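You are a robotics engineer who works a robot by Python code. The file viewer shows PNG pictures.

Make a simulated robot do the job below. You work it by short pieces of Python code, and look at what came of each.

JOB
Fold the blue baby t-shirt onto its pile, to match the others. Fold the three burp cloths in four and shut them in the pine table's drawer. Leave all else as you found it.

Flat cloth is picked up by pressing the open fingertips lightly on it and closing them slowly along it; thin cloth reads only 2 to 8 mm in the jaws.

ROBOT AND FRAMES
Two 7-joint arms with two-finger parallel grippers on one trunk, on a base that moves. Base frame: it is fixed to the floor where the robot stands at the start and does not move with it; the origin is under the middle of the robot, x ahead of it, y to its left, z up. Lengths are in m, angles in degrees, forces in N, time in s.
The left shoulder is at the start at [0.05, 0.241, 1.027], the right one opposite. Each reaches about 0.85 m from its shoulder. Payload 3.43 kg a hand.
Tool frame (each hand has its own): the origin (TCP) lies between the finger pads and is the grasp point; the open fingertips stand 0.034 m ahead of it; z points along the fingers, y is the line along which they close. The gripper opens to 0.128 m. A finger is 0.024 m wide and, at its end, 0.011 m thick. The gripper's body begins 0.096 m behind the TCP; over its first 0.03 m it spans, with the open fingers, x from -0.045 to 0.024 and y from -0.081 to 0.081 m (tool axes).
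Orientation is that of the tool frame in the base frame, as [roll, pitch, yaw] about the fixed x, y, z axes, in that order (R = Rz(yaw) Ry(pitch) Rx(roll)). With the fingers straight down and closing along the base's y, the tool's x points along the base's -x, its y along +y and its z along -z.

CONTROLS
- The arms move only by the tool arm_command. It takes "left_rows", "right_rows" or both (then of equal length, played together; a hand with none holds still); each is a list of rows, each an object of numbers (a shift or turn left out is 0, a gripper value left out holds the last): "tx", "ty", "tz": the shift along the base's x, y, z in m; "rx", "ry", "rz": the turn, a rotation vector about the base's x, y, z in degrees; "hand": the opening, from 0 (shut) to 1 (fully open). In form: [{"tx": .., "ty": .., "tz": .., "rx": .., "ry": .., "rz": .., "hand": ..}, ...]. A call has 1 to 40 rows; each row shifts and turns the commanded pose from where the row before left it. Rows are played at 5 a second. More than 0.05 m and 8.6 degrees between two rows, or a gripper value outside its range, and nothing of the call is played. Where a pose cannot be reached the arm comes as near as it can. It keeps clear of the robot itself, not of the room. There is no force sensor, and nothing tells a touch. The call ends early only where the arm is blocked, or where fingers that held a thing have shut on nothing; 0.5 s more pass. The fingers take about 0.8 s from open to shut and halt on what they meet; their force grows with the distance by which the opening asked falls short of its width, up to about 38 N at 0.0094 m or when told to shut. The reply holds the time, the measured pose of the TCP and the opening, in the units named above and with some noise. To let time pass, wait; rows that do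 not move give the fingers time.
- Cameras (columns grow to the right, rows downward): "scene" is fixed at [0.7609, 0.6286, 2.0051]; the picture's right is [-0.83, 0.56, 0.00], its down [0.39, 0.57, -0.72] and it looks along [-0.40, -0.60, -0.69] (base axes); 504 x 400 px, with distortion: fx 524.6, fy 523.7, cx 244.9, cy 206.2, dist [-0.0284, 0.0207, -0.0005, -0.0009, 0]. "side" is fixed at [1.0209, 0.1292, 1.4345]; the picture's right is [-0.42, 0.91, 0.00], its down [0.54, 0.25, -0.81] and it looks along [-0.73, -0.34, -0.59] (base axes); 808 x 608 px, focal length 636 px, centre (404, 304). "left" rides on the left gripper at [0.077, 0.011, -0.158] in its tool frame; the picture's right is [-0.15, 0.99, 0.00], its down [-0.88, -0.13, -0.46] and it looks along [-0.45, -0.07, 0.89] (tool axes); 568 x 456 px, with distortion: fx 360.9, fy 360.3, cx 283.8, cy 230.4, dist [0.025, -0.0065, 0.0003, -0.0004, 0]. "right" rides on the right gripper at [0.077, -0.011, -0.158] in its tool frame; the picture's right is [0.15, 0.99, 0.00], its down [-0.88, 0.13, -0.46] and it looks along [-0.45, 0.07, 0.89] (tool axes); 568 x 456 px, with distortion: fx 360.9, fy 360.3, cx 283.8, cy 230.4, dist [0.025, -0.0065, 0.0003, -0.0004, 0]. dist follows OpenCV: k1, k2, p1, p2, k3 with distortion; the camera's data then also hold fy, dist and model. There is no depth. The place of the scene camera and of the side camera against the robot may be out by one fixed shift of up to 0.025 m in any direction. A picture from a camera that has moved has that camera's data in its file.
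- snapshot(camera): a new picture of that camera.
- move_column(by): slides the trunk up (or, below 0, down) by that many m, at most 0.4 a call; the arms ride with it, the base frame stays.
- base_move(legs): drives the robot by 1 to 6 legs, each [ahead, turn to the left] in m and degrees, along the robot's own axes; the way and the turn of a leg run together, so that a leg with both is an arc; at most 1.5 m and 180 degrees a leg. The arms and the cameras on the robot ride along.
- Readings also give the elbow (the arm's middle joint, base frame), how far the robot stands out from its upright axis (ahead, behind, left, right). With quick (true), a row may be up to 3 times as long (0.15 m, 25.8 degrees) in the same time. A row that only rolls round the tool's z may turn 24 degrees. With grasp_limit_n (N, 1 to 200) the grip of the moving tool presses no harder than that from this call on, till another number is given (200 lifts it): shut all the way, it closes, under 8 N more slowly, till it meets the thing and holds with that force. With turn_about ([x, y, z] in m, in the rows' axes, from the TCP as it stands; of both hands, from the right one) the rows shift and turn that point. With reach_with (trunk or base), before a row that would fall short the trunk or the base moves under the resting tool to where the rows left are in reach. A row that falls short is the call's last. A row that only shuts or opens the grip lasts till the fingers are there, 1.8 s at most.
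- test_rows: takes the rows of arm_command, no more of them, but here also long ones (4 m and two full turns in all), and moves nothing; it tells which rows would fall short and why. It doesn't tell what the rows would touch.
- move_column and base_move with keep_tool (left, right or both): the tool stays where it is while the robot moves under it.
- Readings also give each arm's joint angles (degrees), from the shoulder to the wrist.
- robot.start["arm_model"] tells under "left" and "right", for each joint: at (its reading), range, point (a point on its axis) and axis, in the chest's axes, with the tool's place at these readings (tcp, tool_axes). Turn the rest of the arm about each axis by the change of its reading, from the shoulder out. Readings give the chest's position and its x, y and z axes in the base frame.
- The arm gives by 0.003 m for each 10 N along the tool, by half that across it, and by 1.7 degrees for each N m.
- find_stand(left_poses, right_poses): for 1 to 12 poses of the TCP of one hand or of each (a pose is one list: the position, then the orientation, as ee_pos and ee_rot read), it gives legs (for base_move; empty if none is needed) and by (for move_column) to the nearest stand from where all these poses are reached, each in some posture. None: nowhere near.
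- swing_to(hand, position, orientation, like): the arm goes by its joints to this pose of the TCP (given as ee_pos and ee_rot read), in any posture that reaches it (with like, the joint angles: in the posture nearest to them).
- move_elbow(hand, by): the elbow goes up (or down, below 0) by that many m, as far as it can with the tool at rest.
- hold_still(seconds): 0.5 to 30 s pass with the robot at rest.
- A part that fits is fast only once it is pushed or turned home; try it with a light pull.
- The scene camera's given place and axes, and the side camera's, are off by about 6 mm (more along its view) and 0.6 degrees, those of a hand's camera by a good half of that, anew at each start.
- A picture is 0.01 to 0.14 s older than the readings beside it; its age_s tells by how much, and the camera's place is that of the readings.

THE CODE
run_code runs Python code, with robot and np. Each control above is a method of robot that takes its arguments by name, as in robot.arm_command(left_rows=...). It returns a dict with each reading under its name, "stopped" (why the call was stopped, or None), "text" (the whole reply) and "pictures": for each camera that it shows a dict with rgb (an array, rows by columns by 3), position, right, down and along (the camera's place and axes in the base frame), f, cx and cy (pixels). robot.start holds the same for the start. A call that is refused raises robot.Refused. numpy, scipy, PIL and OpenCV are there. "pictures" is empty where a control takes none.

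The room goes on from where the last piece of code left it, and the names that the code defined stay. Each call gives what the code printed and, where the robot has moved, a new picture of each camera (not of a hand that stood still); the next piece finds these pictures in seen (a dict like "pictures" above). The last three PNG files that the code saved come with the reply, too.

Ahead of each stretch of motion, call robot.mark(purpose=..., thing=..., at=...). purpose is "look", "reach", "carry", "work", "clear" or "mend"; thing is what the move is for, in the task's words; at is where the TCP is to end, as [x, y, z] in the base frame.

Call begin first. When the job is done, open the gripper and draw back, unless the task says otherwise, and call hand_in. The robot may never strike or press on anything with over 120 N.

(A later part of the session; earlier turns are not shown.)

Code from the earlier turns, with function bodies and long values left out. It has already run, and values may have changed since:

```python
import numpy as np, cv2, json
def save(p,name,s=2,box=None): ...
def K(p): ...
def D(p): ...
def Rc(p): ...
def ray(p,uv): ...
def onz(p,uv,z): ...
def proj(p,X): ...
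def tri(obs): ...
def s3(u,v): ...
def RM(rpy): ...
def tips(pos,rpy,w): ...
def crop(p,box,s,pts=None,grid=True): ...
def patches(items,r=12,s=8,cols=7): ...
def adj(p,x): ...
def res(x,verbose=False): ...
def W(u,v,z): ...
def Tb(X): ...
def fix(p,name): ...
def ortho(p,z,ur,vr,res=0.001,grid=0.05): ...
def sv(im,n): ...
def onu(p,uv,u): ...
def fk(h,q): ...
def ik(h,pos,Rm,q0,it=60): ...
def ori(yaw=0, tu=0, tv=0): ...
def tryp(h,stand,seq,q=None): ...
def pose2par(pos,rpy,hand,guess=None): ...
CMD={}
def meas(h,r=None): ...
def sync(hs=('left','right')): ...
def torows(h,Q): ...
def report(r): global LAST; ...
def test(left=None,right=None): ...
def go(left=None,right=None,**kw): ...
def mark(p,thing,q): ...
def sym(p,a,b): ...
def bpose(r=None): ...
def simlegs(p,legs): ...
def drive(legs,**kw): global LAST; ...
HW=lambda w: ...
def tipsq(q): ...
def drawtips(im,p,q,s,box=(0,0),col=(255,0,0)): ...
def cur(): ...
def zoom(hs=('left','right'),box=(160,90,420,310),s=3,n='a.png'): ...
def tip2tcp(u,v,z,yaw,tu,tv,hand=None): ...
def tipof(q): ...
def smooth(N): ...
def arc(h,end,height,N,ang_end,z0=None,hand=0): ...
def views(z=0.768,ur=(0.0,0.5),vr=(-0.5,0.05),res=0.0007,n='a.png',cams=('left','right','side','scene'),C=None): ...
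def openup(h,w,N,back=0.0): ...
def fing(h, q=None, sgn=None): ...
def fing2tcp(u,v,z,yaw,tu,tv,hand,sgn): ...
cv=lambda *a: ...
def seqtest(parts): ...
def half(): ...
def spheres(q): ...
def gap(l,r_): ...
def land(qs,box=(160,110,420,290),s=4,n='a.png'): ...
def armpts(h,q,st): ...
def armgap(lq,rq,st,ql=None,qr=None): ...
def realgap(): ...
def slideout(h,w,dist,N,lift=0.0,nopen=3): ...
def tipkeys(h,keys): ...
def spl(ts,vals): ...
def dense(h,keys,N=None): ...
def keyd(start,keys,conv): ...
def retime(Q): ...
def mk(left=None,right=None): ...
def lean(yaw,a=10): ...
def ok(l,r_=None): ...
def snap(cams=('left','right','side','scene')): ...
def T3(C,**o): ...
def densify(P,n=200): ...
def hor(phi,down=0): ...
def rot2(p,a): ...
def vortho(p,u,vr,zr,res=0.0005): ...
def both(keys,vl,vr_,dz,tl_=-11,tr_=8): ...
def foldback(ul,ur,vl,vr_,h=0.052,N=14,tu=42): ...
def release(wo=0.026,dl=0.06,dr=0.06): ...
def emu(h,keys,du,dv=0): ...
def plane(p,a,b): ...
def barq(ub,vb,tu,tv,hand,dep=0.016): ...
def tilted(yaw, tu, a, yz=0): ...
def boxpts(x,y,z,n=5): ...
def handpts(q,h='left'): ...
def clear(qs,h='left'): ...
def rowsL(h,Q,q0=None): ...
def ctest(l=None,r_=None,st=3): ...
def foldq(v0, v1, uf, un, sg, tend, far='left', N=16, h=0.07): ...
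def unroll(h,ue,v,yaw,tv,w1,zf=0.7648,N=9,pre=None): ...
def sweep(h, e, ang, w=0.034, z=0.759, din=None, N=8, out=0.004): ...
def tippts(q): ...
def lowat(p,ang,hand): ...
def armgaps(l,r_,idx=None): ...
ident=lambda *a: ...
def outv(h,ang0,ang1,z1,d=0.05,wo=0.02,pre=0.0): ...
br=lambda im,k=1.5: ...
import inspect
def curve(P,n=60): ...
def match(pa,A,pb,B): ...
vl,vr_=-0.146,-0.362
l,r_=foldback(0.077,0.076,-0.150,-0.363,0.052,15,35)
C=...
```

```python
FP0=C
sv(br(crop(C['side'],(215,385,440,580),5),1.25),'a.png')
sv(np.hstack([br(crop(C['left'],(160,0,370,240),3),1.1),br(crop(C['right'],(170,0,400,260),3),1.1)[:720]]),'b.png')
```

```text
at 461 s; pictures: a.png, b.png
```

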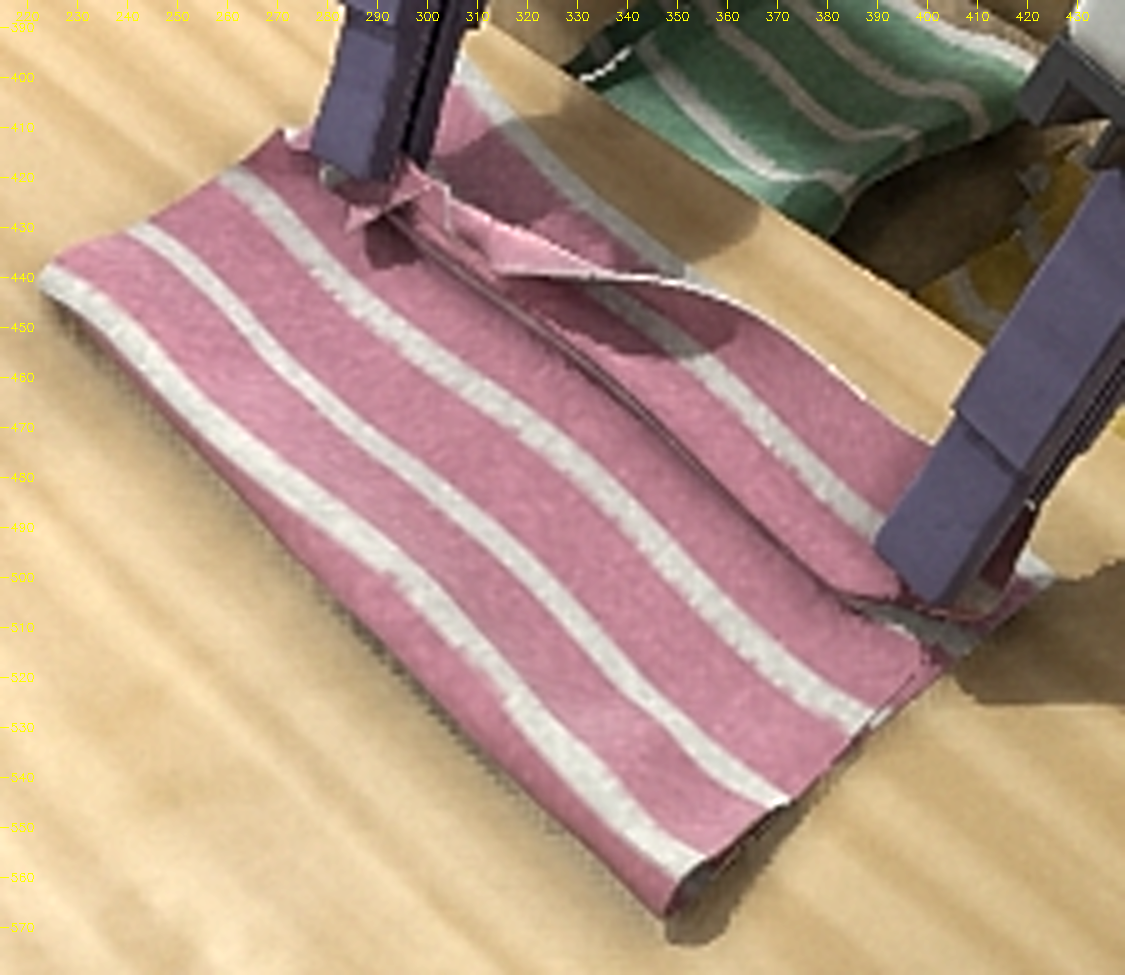

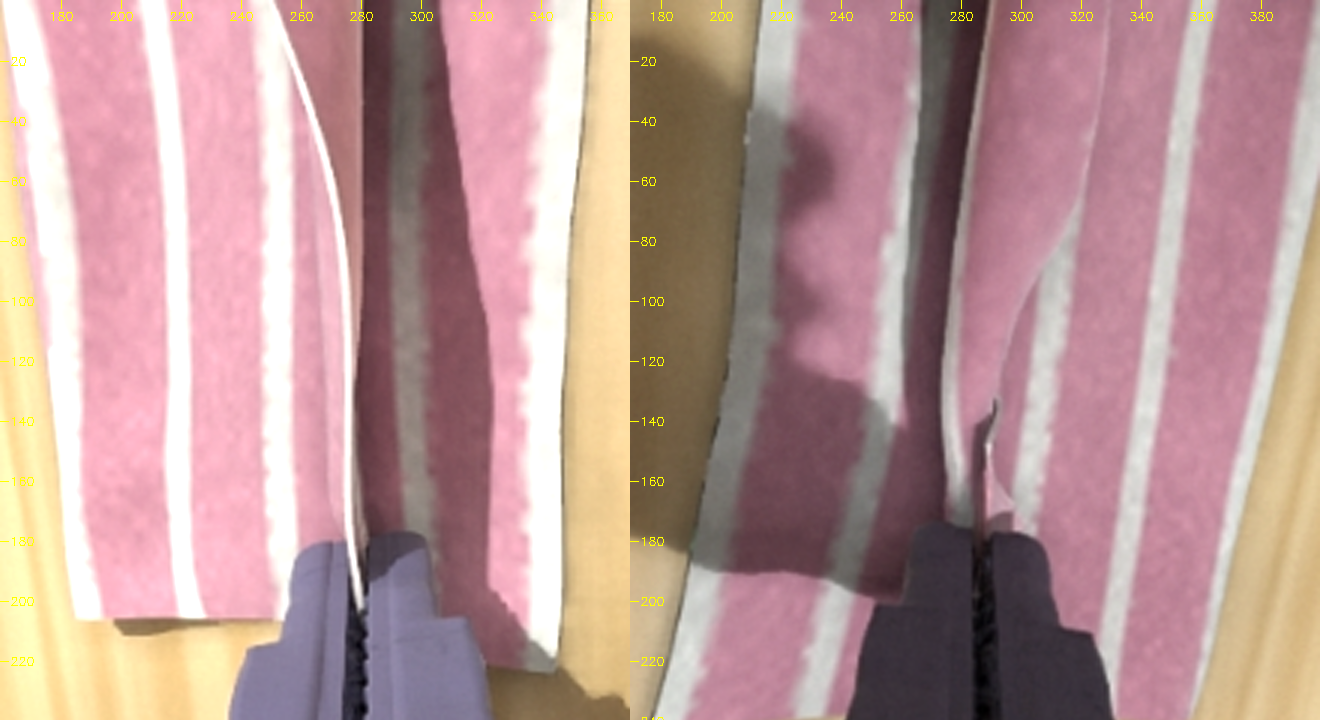

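```python
for tu in(44,40,37,35):
    l=tipkeys('left',[(4,0.062,-0.147,0.777,90,tu,-11,0)])
    r_=tipkeys('right',[(4,0.063,-0.358,0.777,-90,tu,8,0)])
    if ok(l,r_): break
print(tu,armgaps(l,r_),clear(l,'left'),clear(r_,'right'))
```

```text
every row is in reach
44 [0.058 0.056] {'table': (0.007, 3), 'front': (0.121, 3), 'wl': (0.064, 3), 'wr': (0.427, 3), 'floor': (0.105, 3), 'pile': (0.344, 0)} {'table': (0.008, 3), 'front': (0.123, 3), 'wl': (0.236, 3), 'wr': (0.209, 3), 'floor': (0.106, 3), 'pile': (0.14, 0)}
at 461 s; pictures: scene, side
```

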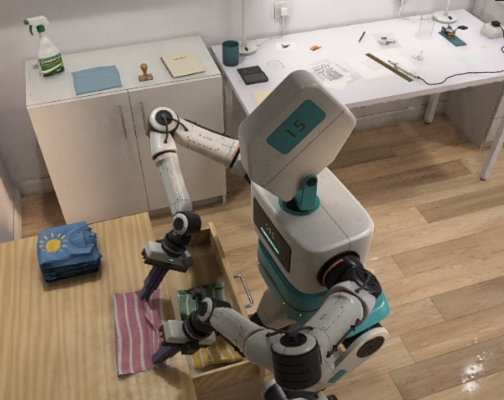

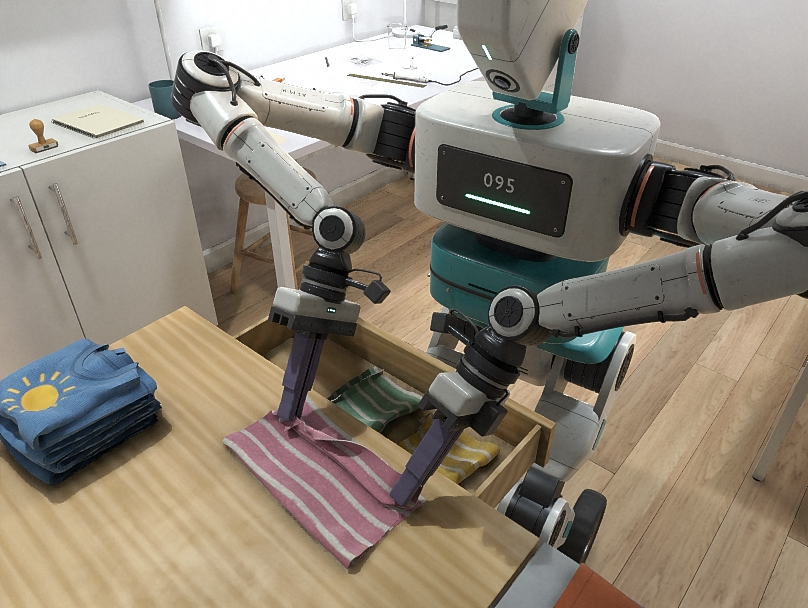

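```python
mark('work','pink burp cloth',l[-1]);go(l,r_)
C=snap();sv(br(crop(C['side'],(215,385,440,580),5),1.25),'a.png')
views(0.765,(-0.02,0.22),(-0.44,-0.09),0.0006,'b.png',C=C)
```

```text
t 461.8 stopped None
left uvz [ 0.0385 -0.1423  0.8014] ang [ 89.4  43.9 -11.3] w 0.002 d [-0.  -1.2  0.5] q [111.7, 35.0, -126.4, 132.2, -145.5, 56.4, 23.2]
right uvz [ 0.0393 -0.3606  0.8025] ang [-89.9  43.7   8.7] w 0.0022 d [-0.1  1.6  1.3] q [113.6, 34.9, -127.8, 139.7, -142.0, 73.2, 36.8]
base [-0.4105 -0.2799] 7.7 chest z 1.0273
at 462 s; pictures: scene, right, left, side, a.png, b.png
```

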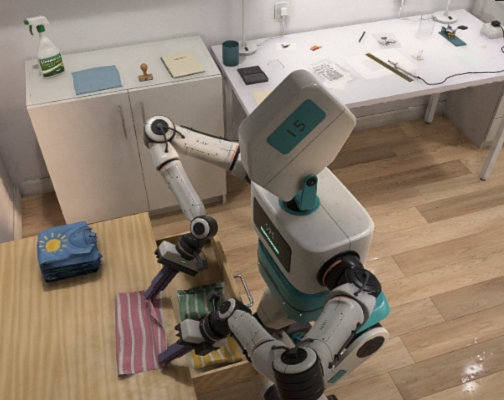

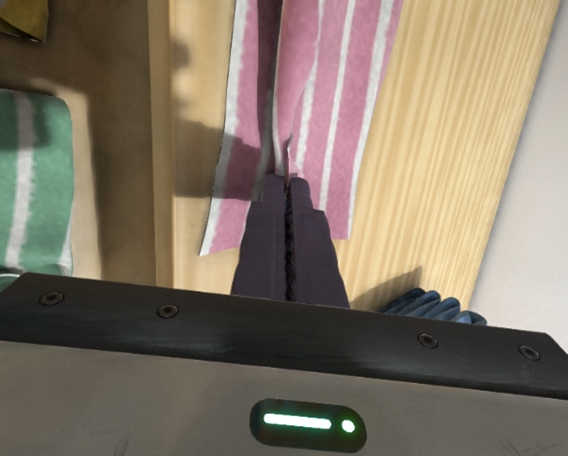

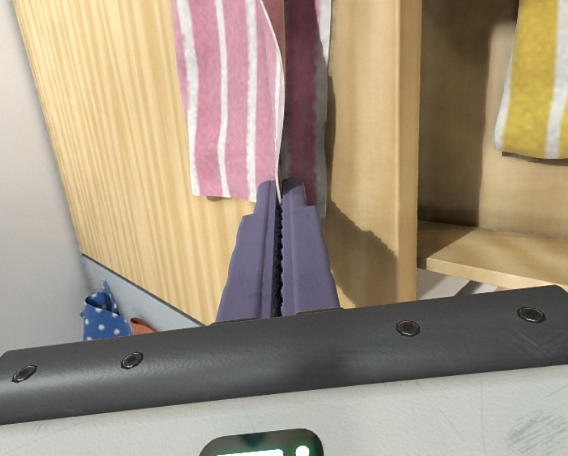

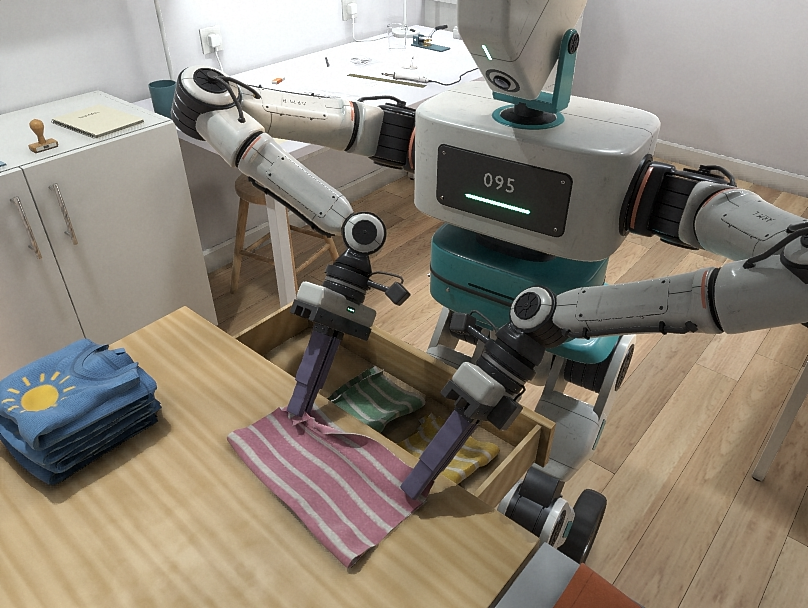

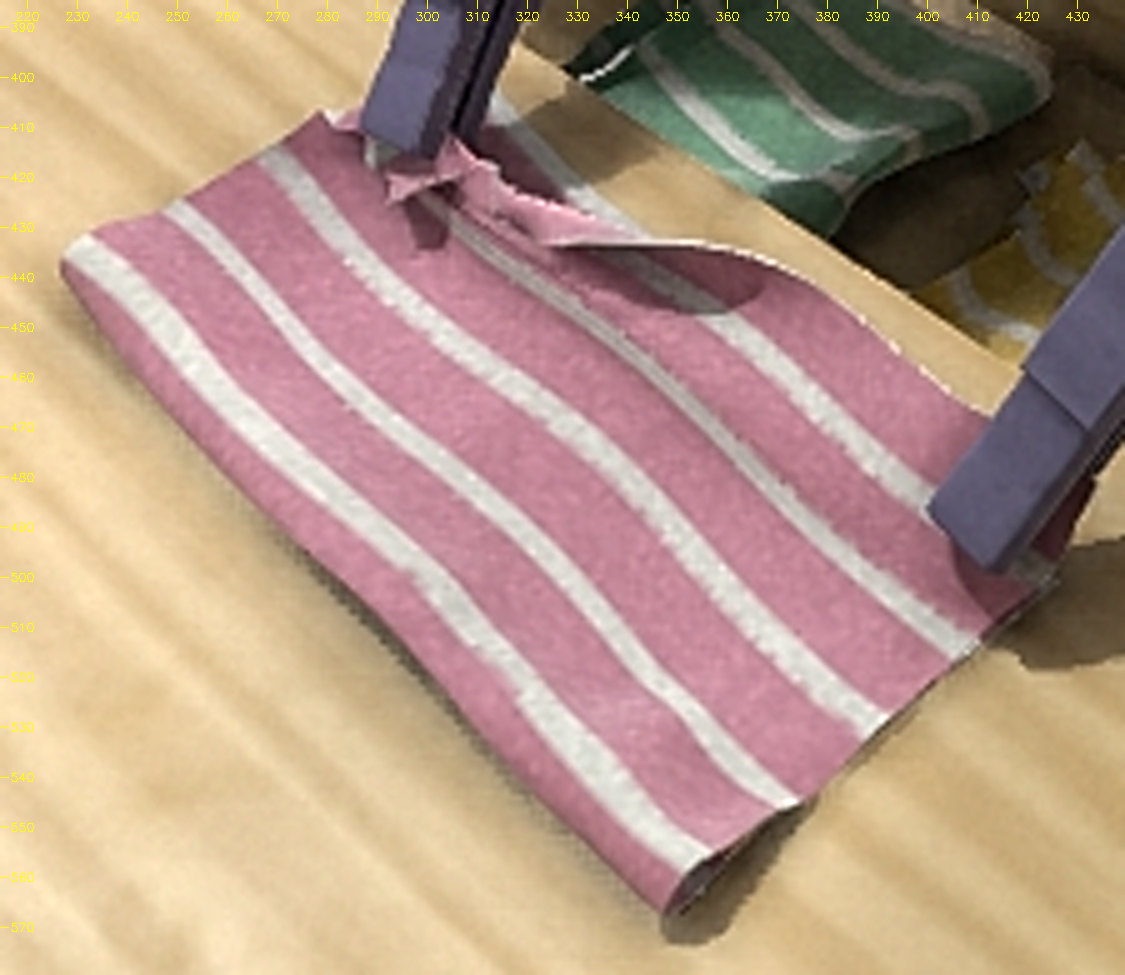

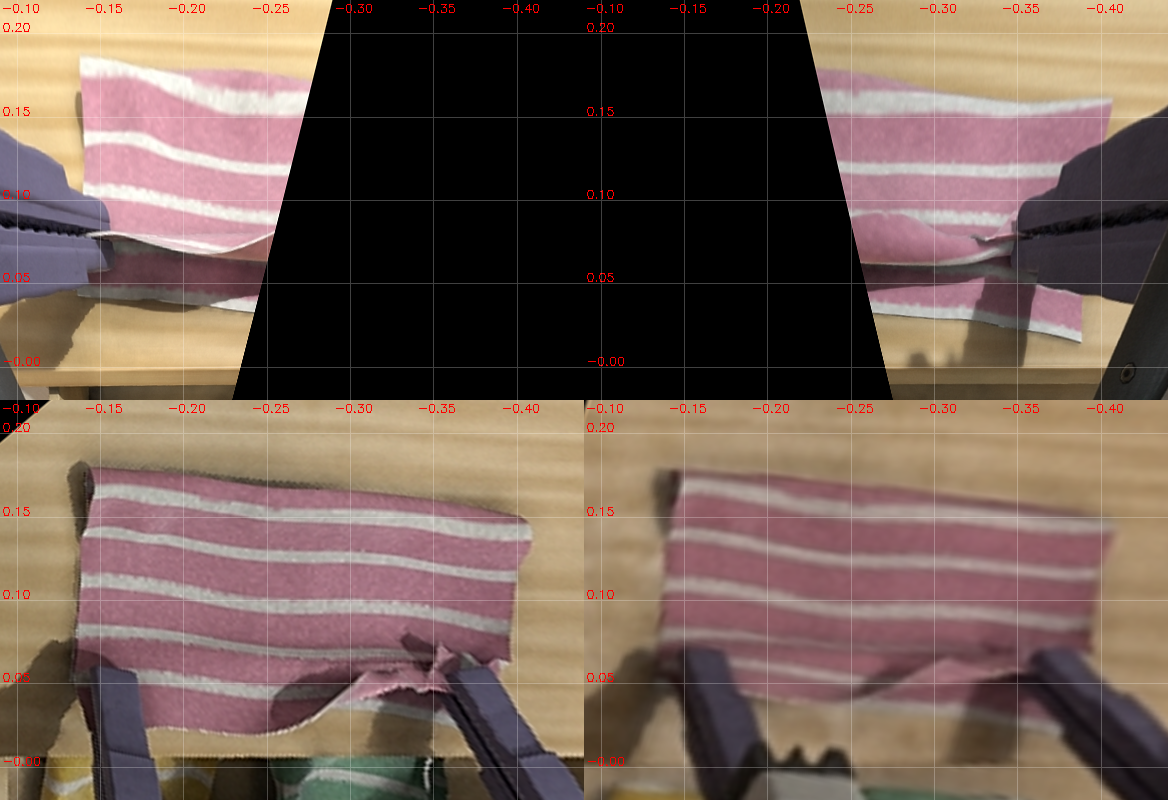

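```python
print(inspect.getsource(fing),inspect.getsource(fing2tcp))
l,_=release(dl=0.05,dr=0.055)
cv=lambda *a:fing2tcp(*a,1);wo=0.024;w=HW(wo)
o=openup('right',wo,3);s=np.r_[fing('right',o[-1],1),o[-1][3:]];print(s)
q=keyd(s,[(1,*s),(5,s[0]-0.016,s[1],0.781,-90,18,8,w),(9,s[0]-0.056,s[1],0.773,-90,5,8,w),(12,s[0]-0.078,s[1],0.82,-90,0,8,w)],cv)
r_=np.vstack([o,q])
print(ok(l,r_),armgaps(l,r_),clear(l,'left'),clear(r_,'right'))
print(np.array([np.r_[fing('right',a,1),fing('right',a,-1)] for a in r_]).round(3))
```

```text
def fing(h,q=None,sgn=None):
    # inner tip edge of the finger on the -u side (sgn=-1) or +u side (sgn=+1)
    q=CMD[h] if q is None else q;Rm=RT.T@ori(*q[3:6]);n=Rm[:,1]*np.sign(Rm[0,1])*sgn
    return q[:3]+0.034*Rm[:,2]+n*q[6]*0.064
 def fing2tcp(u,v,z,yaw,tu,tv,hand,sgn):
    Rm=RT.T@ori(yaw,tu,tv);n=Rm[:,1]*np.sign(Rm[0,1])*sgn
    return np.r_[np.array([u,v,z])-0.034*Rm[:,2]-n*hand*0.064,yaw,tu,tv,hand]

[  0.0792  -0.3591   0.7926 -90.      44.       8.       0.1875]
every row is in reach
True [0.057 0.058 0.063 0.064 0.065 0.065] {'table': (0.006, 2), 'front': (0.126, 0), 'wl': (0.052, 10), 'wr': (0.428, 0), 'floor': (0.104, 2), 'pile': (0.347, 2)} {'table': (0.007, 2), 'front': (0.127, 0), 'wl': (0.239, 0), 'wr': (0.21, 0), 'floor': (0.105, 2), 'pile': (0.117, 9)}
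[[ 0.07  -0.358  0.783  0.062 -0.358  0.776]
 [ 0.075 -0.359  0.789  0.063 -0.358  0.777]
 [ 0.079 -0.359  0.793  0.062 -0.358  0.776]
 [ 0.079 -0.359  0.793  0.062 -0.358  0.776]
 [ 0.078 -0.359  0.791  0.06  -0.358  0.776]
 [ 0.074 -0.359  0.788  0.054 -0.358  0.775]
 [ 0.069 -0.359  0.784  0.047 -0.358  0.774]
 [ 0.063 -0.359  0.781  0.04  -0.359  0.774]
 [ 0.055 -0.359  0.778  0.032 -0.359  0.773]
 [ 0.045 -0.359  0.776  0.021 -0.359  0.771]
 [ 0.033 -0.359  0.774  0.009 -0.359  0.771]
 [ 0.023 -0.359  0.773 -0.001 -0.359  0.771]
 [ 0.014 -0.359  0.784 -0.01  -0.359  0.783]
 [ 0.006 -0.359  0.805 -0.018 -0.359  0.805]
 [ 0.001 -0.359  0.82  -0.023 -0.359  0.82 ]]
at 462 s; pictures: scene, side
```

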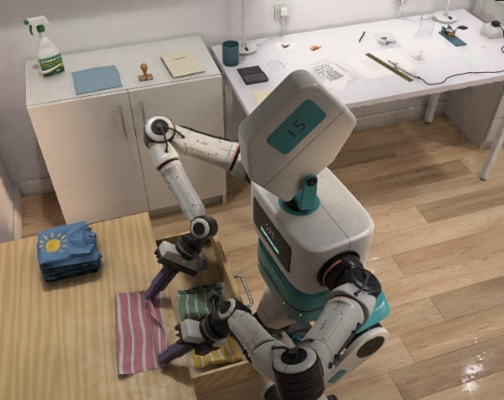

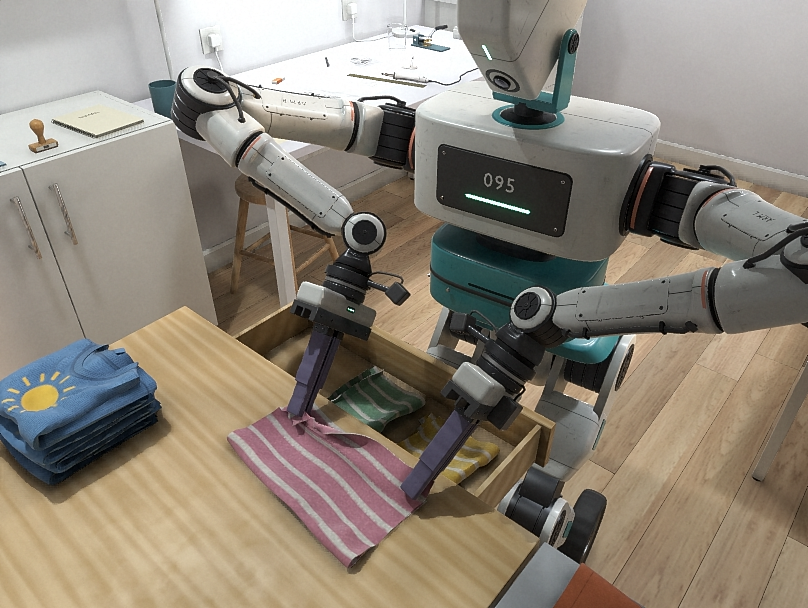

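```python
mark('clear','pink burp cloth',l[-1]);go(l,r_)
C=snap();sv(br(crop(C['side'],(215,385,450,580),5),1.25),'a.png')
views(0.765,(-0.02,0.22),(-0.44,-0.09),0.0006,'b.png',C=C)
```

```text
t 465.5 stopped None
left uvz [-0.0037 -0.1396  0.8542] ang [ 90.1   0.3 -11. ] w 0.0249 d [-0.3 -0.8  0.8] q [118.1, 33.0, -113.8, 106.4, -63.4, 67.3, -33.2]
right uvz [-0.0107 -0.3641  0.8543] ang [-90.1   0.3   8.3] w 0.0224 d [ 0.1 -0.2  0.6] q [123.6, 41.4, -117.1, 118.9, -67.8, 67.6, -13.9]
base [-0.4105 -0.2799] 7.7 chest z 1.0276
at 465 s; pictures: scene, right, left, side, a.png, b.png
```

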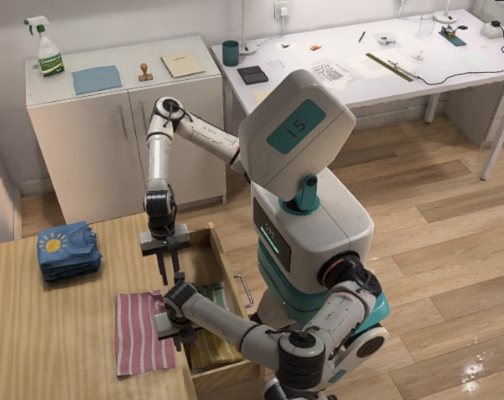

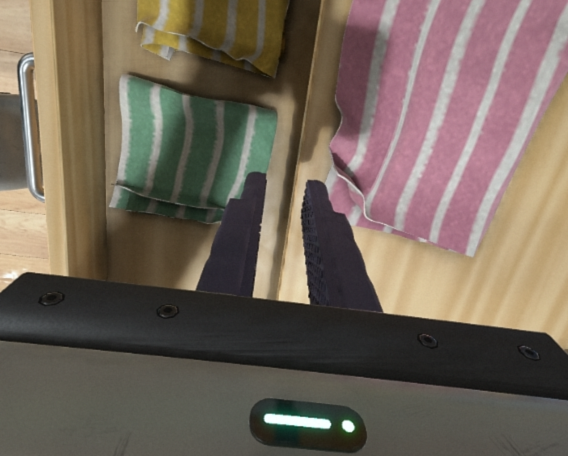

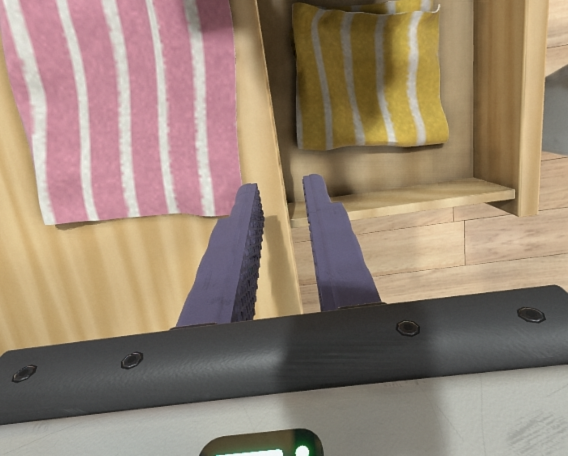

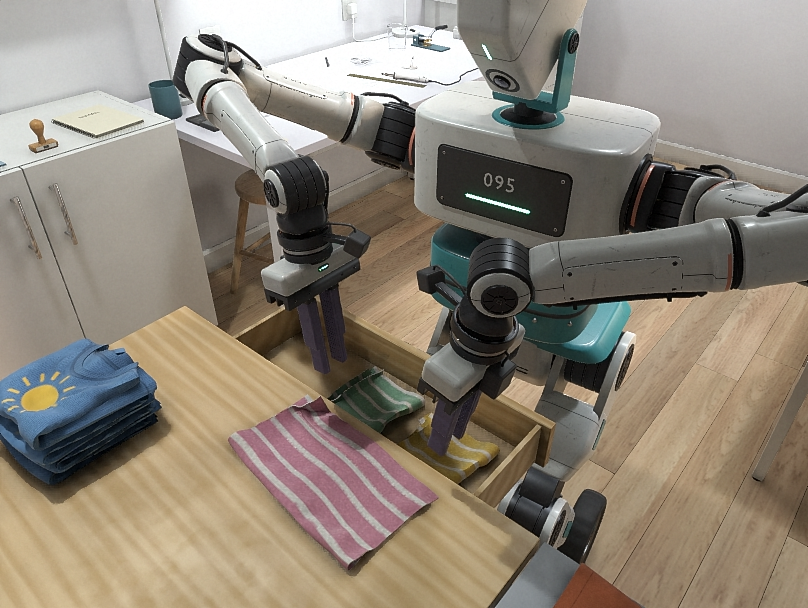

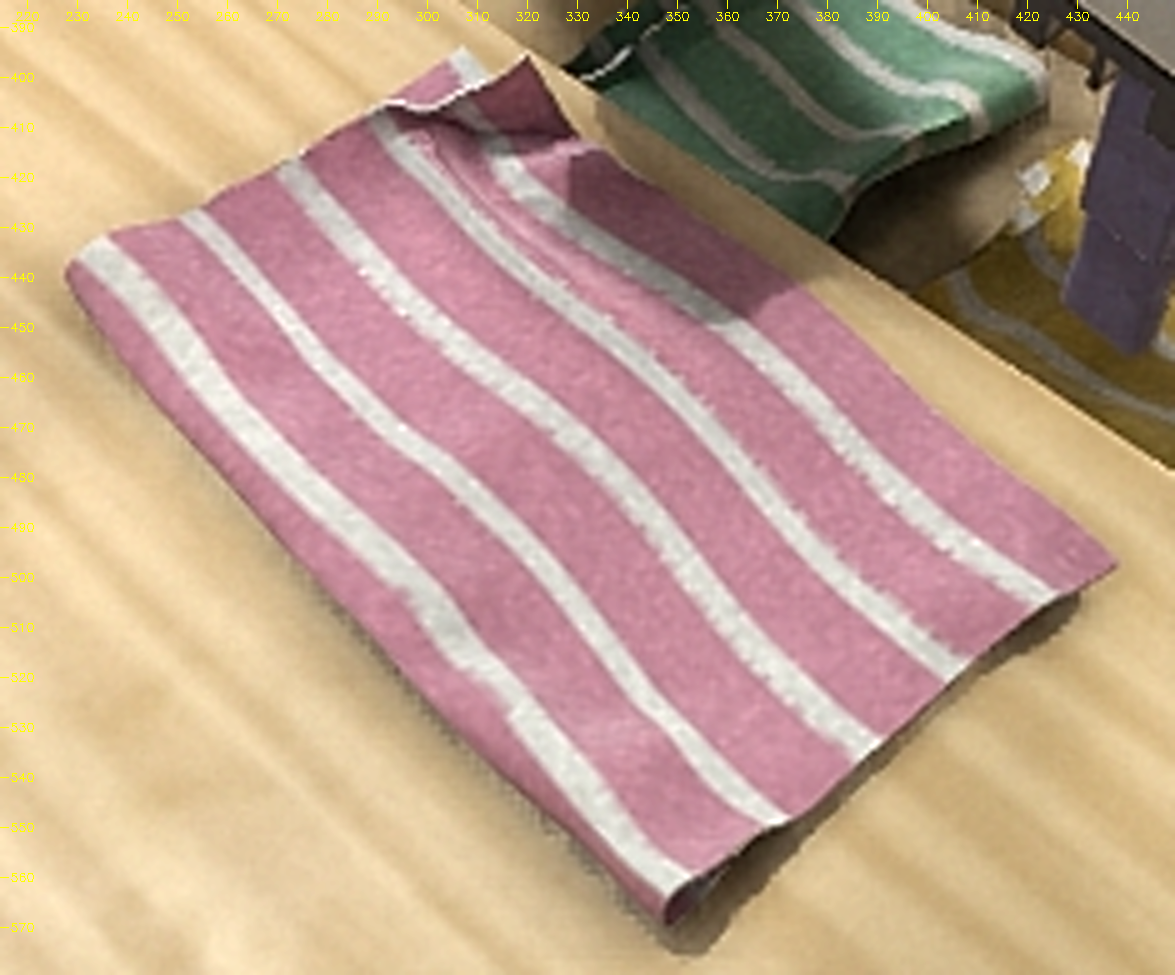

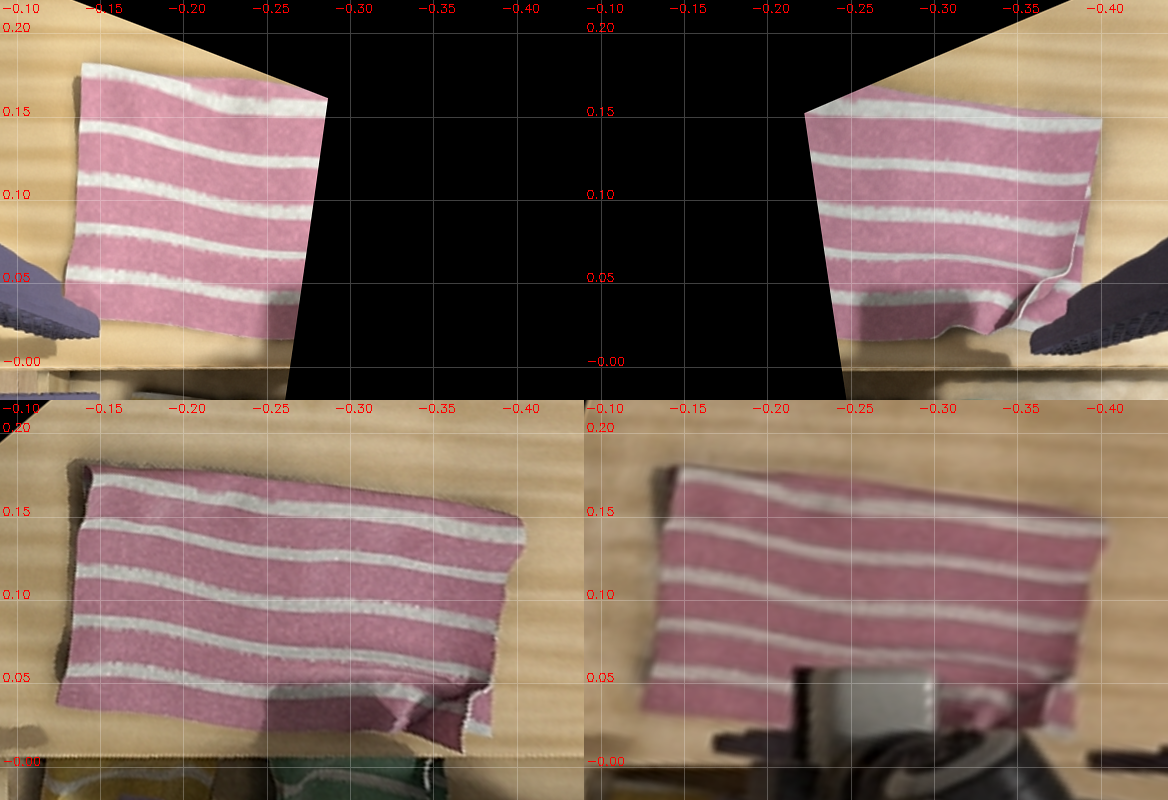

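```python
C=snap();P1=C
sv(np.hstack([br(crop(C['side'],(275,380,355,440),8),1.25),br(crop(C['right'],(310,90,400,240),4),1.3)[:480]]),'a.png')
sv(br(crop(C['right'],(310,80,420,245),5),1.3),'b.png')
```

```text
at 465 s; pictures: a.png, b.png
```

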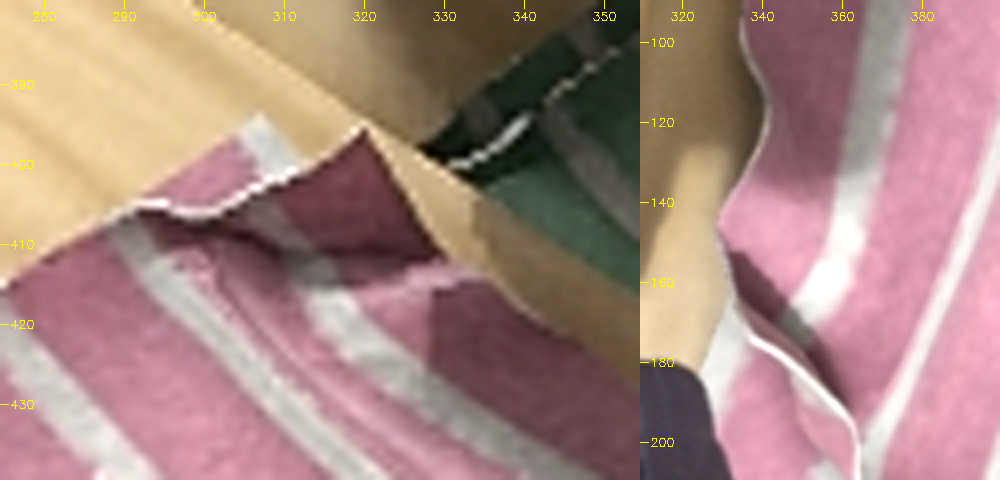

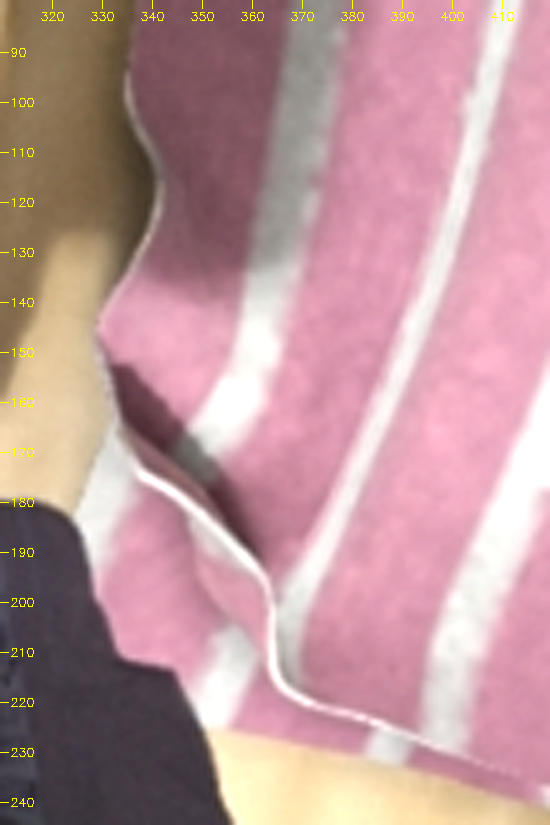

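```python
print(T3(C,side=(320,395.5),right=(337.5,174)))
print(T3(C,side=(330,411.5),right=(329.5,146)))
print(T3(C,side=(307,402.5),right=(350,182)))
print(T3(C,side=(299.5,406),right=(362.5,197)))
print(T3(C,side=(289,406),right=(367,217)))
print(T3(C,side=(312,413),right=(346,167)))
sv(br(crop(C['left'],(20,130,260,250),4),1.1),'a.png')
sv(br(crop(C['side'],(330,480,450,580),8),1.25),'b.png')
```

```text
(array([ 0.0246, -0.3473,  0.7897]), [0.0001, 0.0001])
(array([ 0.0206, -0.3326,  0.7642]), [0.0007, 0.0007])
(array([ 0.0385, -0.3558,  0.7797]), [0.0035, 0.0035])
(array([ 0.049 , -0.3639,  0.7761]), [0.0011, 0.0011])
(array([ 0.0565, -0.3788,  0.7722]), [0.0008, 0.0008])
(array([ 0.0374, -0.3482,  0.7631]), [0.0037, 0.0037])
at 465 s; pictures: a.png, b.png
```

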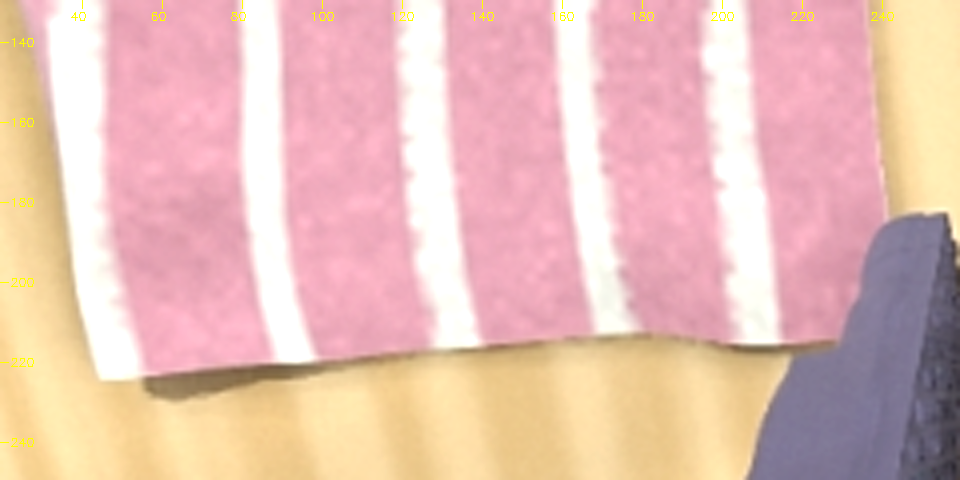

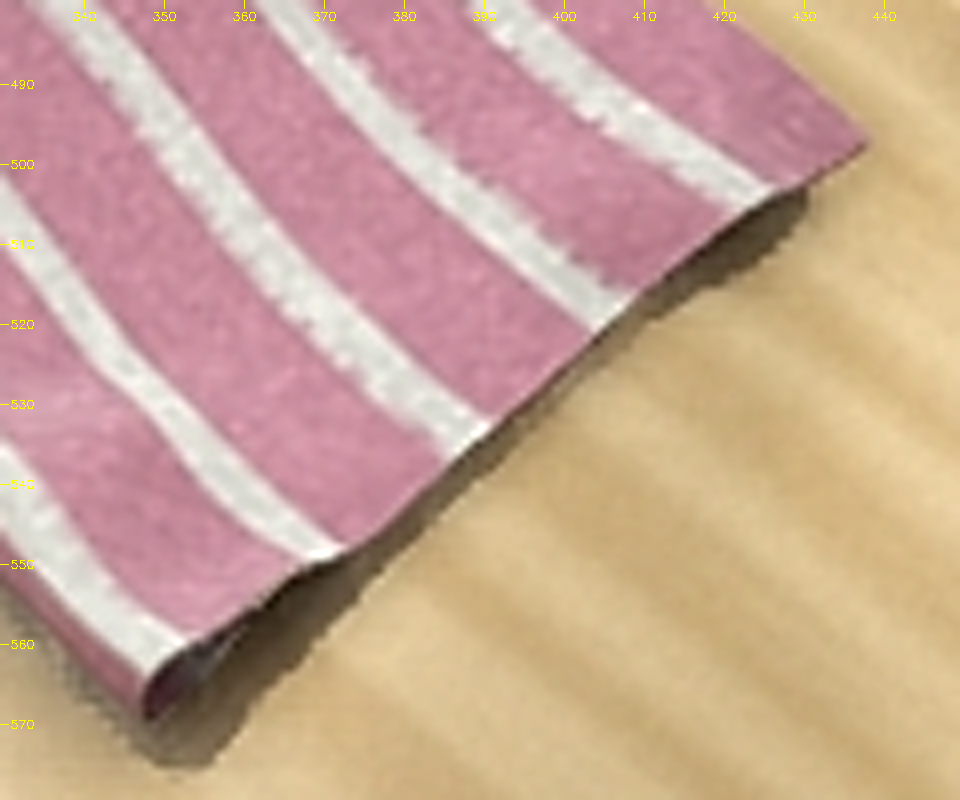

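```python
r_=tipkeys('right',[(4,0.040,-0.334,0.812,-90,0,4,0.03),(6,0.054,-0.326,0.785,-90,0,2,0),(8,0.052,-0.327,0.7695,-90,0,2,0),(11,0.034,-0.343,0.768,-90,0,2,0),(13,0.025,-0.352,0.7655,-90,0,2,0),(15,0.025,-0.352,0.7605,-90,0,2,0),(16,0.025,-0.352,0.7605,-90,0,2,0),(19,0.025,-0.35,0.80,-86,0,2,0)])
aL=tilted(180,-4,-1.5,0)
l=tipkeys('left',[(7,0.09,-0.125,0.835,135,-2,-6,HW(0.03)),(15,0.16,-0.150,0.80,*aL,HW(0.036))])
print(ok(l,r_),armgaps(l,r_),clear(l,'left'),clear(r_,'right'))
print(np.array([tipof(a) for a in r_]).round(3))
```

```text
every row is in reach
True [0.052 0.057 0.043 0.064 0.095 0.103 0.108] {'table': (0.038, 14), 'front': (0.185, 0), 'wl': (0.095, 0), 'wr': (0.451, 14), 'floor': (0.136, 14), 'pile': (0.279, 14)} {'table': (0.0, 14), 'front': (0.182, 0), 'wl': (0.212, 7), 'wr': (0.247, 14), 'floor': (0.098, 14), 'pile': (0.115, 14)}
[[-0.    -0.354  0.819]
 [ 0.014 -0.347  0.817]
 [ 0.029 -0.34   0.815]
 [ 0.04  -0.334  0.812]
 [ 0.049 -0.329  0.8  ]
 [ 0.054 -0.326  0.785]
 [ 0.053 -0.326  0.775]
 [ 0.052 -0.327  0.77 ]
 [ 0.048 -0.33   0.769]
 [ 0.041 -0.337  0.768]
 [ 0.034 -0.343  0.768]
 [ 0.028 -0.349  0.767]
 [ 0.025 -0.352  0.766]
 [ 0.025 -0.352  0.763]
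 [ 0.025 -0.352  0.76 ]
 [ 0.025 -0.352  0.76 ]
 [ 0.025 -0.352  0.77 ]
 [ 0.025 -0.351  0.787]
 [ 0.025 -0.35   0.8  ]]
at 465 s; pictures: scene, side
```

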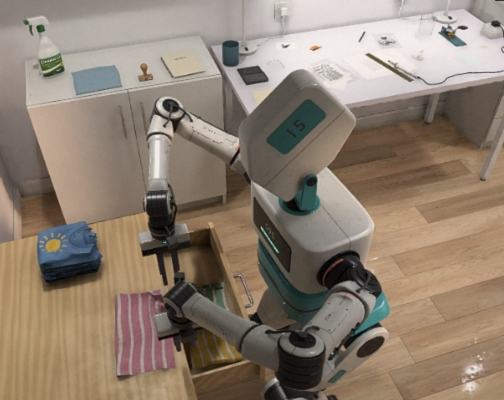

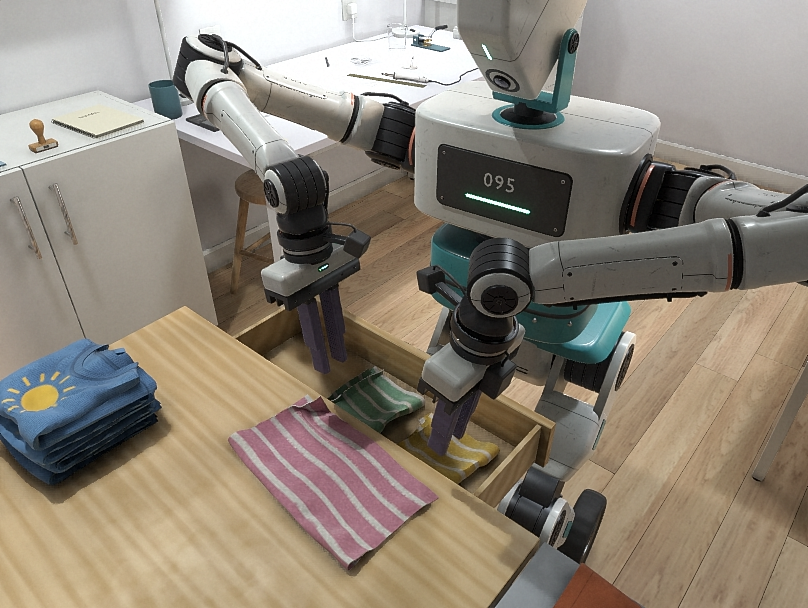

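```python
mark('work','pink burp cloth',r_[-1]);go(l,r_)
C=snap();sv(br(crop(C['side'],(215,375,450,580),5),1.25),'a.png')
views(0.765,(-0.02,0.22),(-0.44,-0.09),0.0006,'b.png',C=C)
```

```text
t 469.8 stopped None
left uvz [ 0.1622 -0.1501  0.834 ] ang [180.   -3.9  -1.4] w 0.035 d [-0.2 -1.   0.1] q [106.8, -1.4, -125.5, 42.0, -48.7, 83.5, 26.7]
right uvz [ 0.0253 -0.3514  0.8349] ang [-86.    0.    2.2] w 0.0 d [ 0.3 -0.3  0.9] q [119.4, 32.2, -117.9, 108.1, -68.5, 70.7, -20.0]
base [-0.4105 -0.2799] 7.7 chest z 1.0274
at 470 s; pictures: scene, right, left, side, a.png, b.png
```

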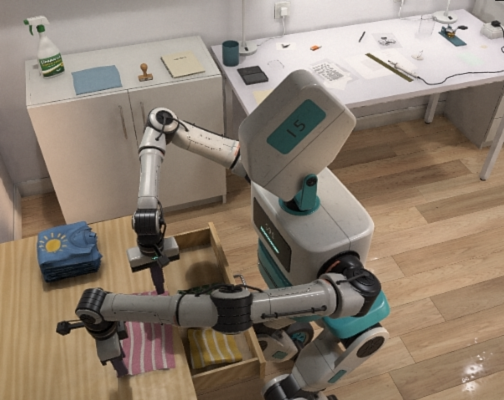

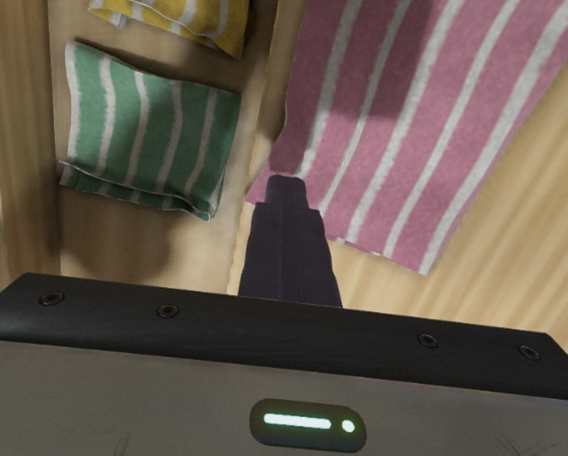

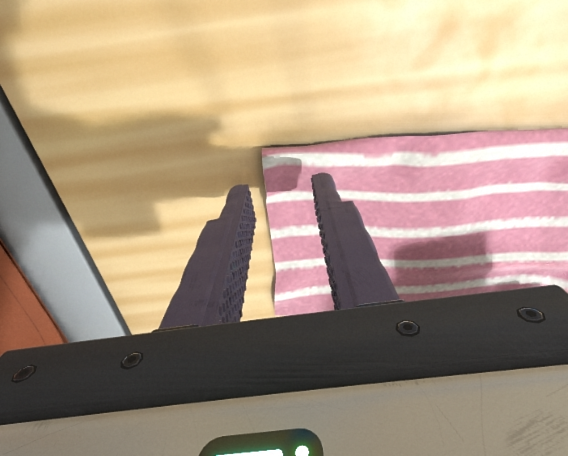

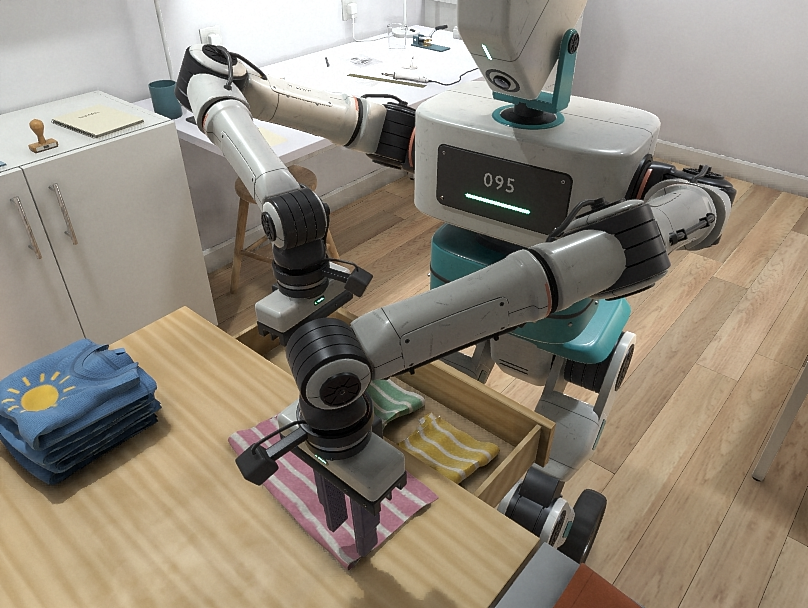

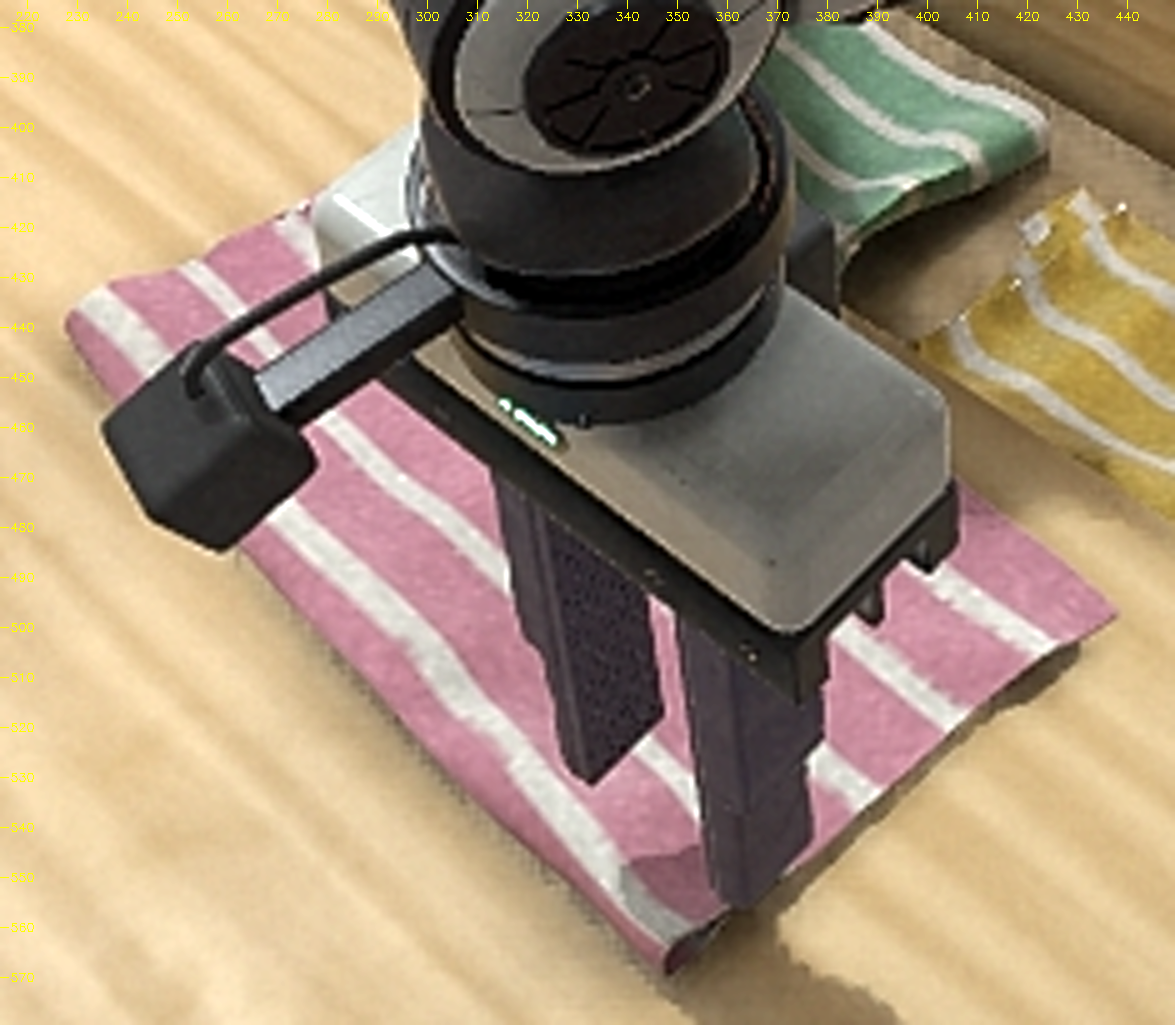

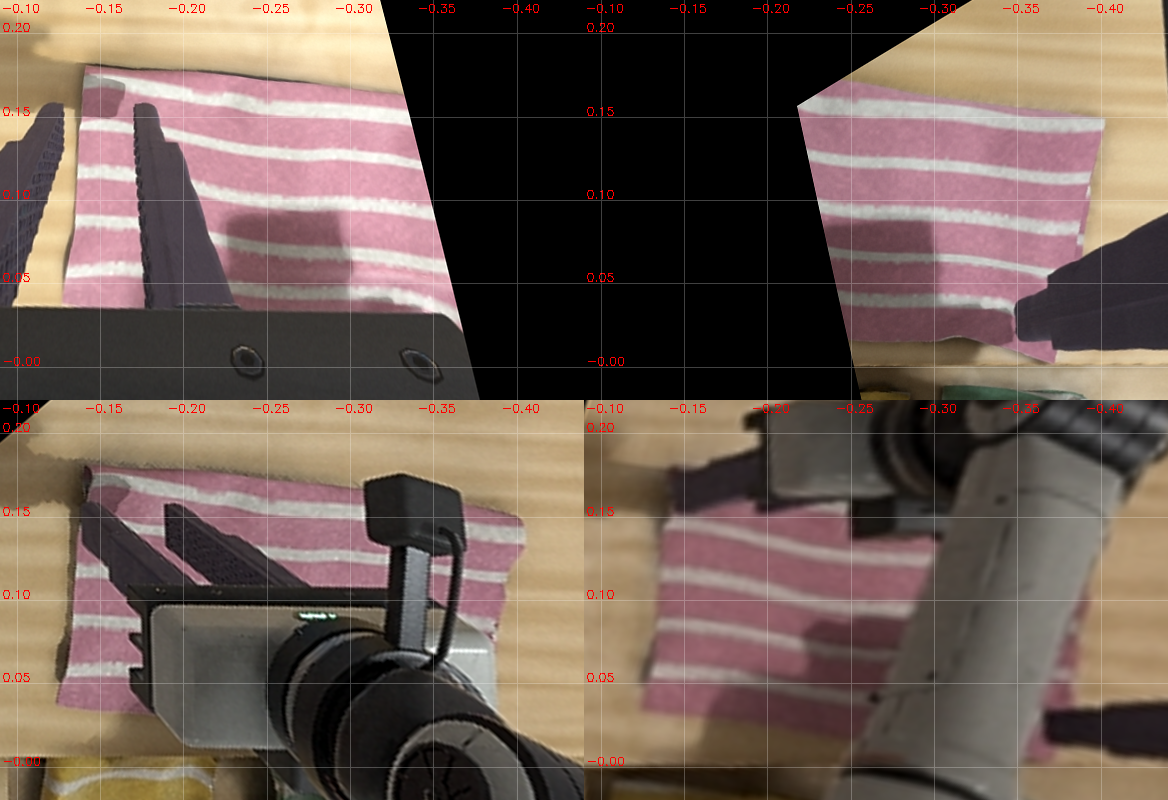

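```python
yz=-4;din=rot2(np.array([0,-1.]),yz)
aL=tilted(180,-4,-1.5,yz)
l1=sweep('left',(0.160,-0.1385),aL,w=0.036,z=0.7595,din=din,N=8,out=0.005)
q0=CMD['left'].copy();CMD['left']=l1[-1];t=tipof(l1[-1]);print(t)
l2=tipkeys('left',[(1,*t,*aL,0),(5,t[0],t[1],0.767,*tilted(180,-4,-19,yz),0)]);CMD['left']=q0
l=np.vstack([l1,l2]);N=len(l)
aR=tilted(0,11,-1,yz)
r_=tipkeys('right',[(10,0.03,-0.30,0.815,-42,6,1,HW(0.02)),(19,0.042,-0.22,0.812,-10,10,0,HW(0.036)),(N+4,0.055,-0.150,0.80,*aR,HW(0.036))])
print(N,ok(l,r_),armgaps(l,r_),gap(l,r_),clear(l,'left'),clear(r_,'right'))
im=crop(C['left'],(200,120,360,240),6);drawtips(im,C['left'],l1[5],6,(200,120));sv(im,'a.png')
```

```text
[ 0.158  -0.1674  0.7595]
every row is in reach
19 True [0.096 0.08  0.07  0.059 0.057 0.061 0.057 0.02  0.019] [0.102 0.096 0.089 0.084 0.08  0.076 0.073 0.07  0.065 0.061 0.059 0.059 0.06  0.064 0.063 0.065 0.069 0.074 0.075 0.069 0.066 0.059 0.054] {'table': (-0.002, 4), 'front': (0.328, 4), 'wl': (0.153, 4), 'wr': (0.419, 13), 'floor': (0.096, 4), 'pile': (0.251, 13)} {'table': (0.037, 22), 'front': (0.204, 5), 'wl': (0.084, 22), 'wr': (0.259, 0), 'floor': (0.135, 22), 'pile': (0.144, 0)}
at 470 s; pictures: scene, side, a.png
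```

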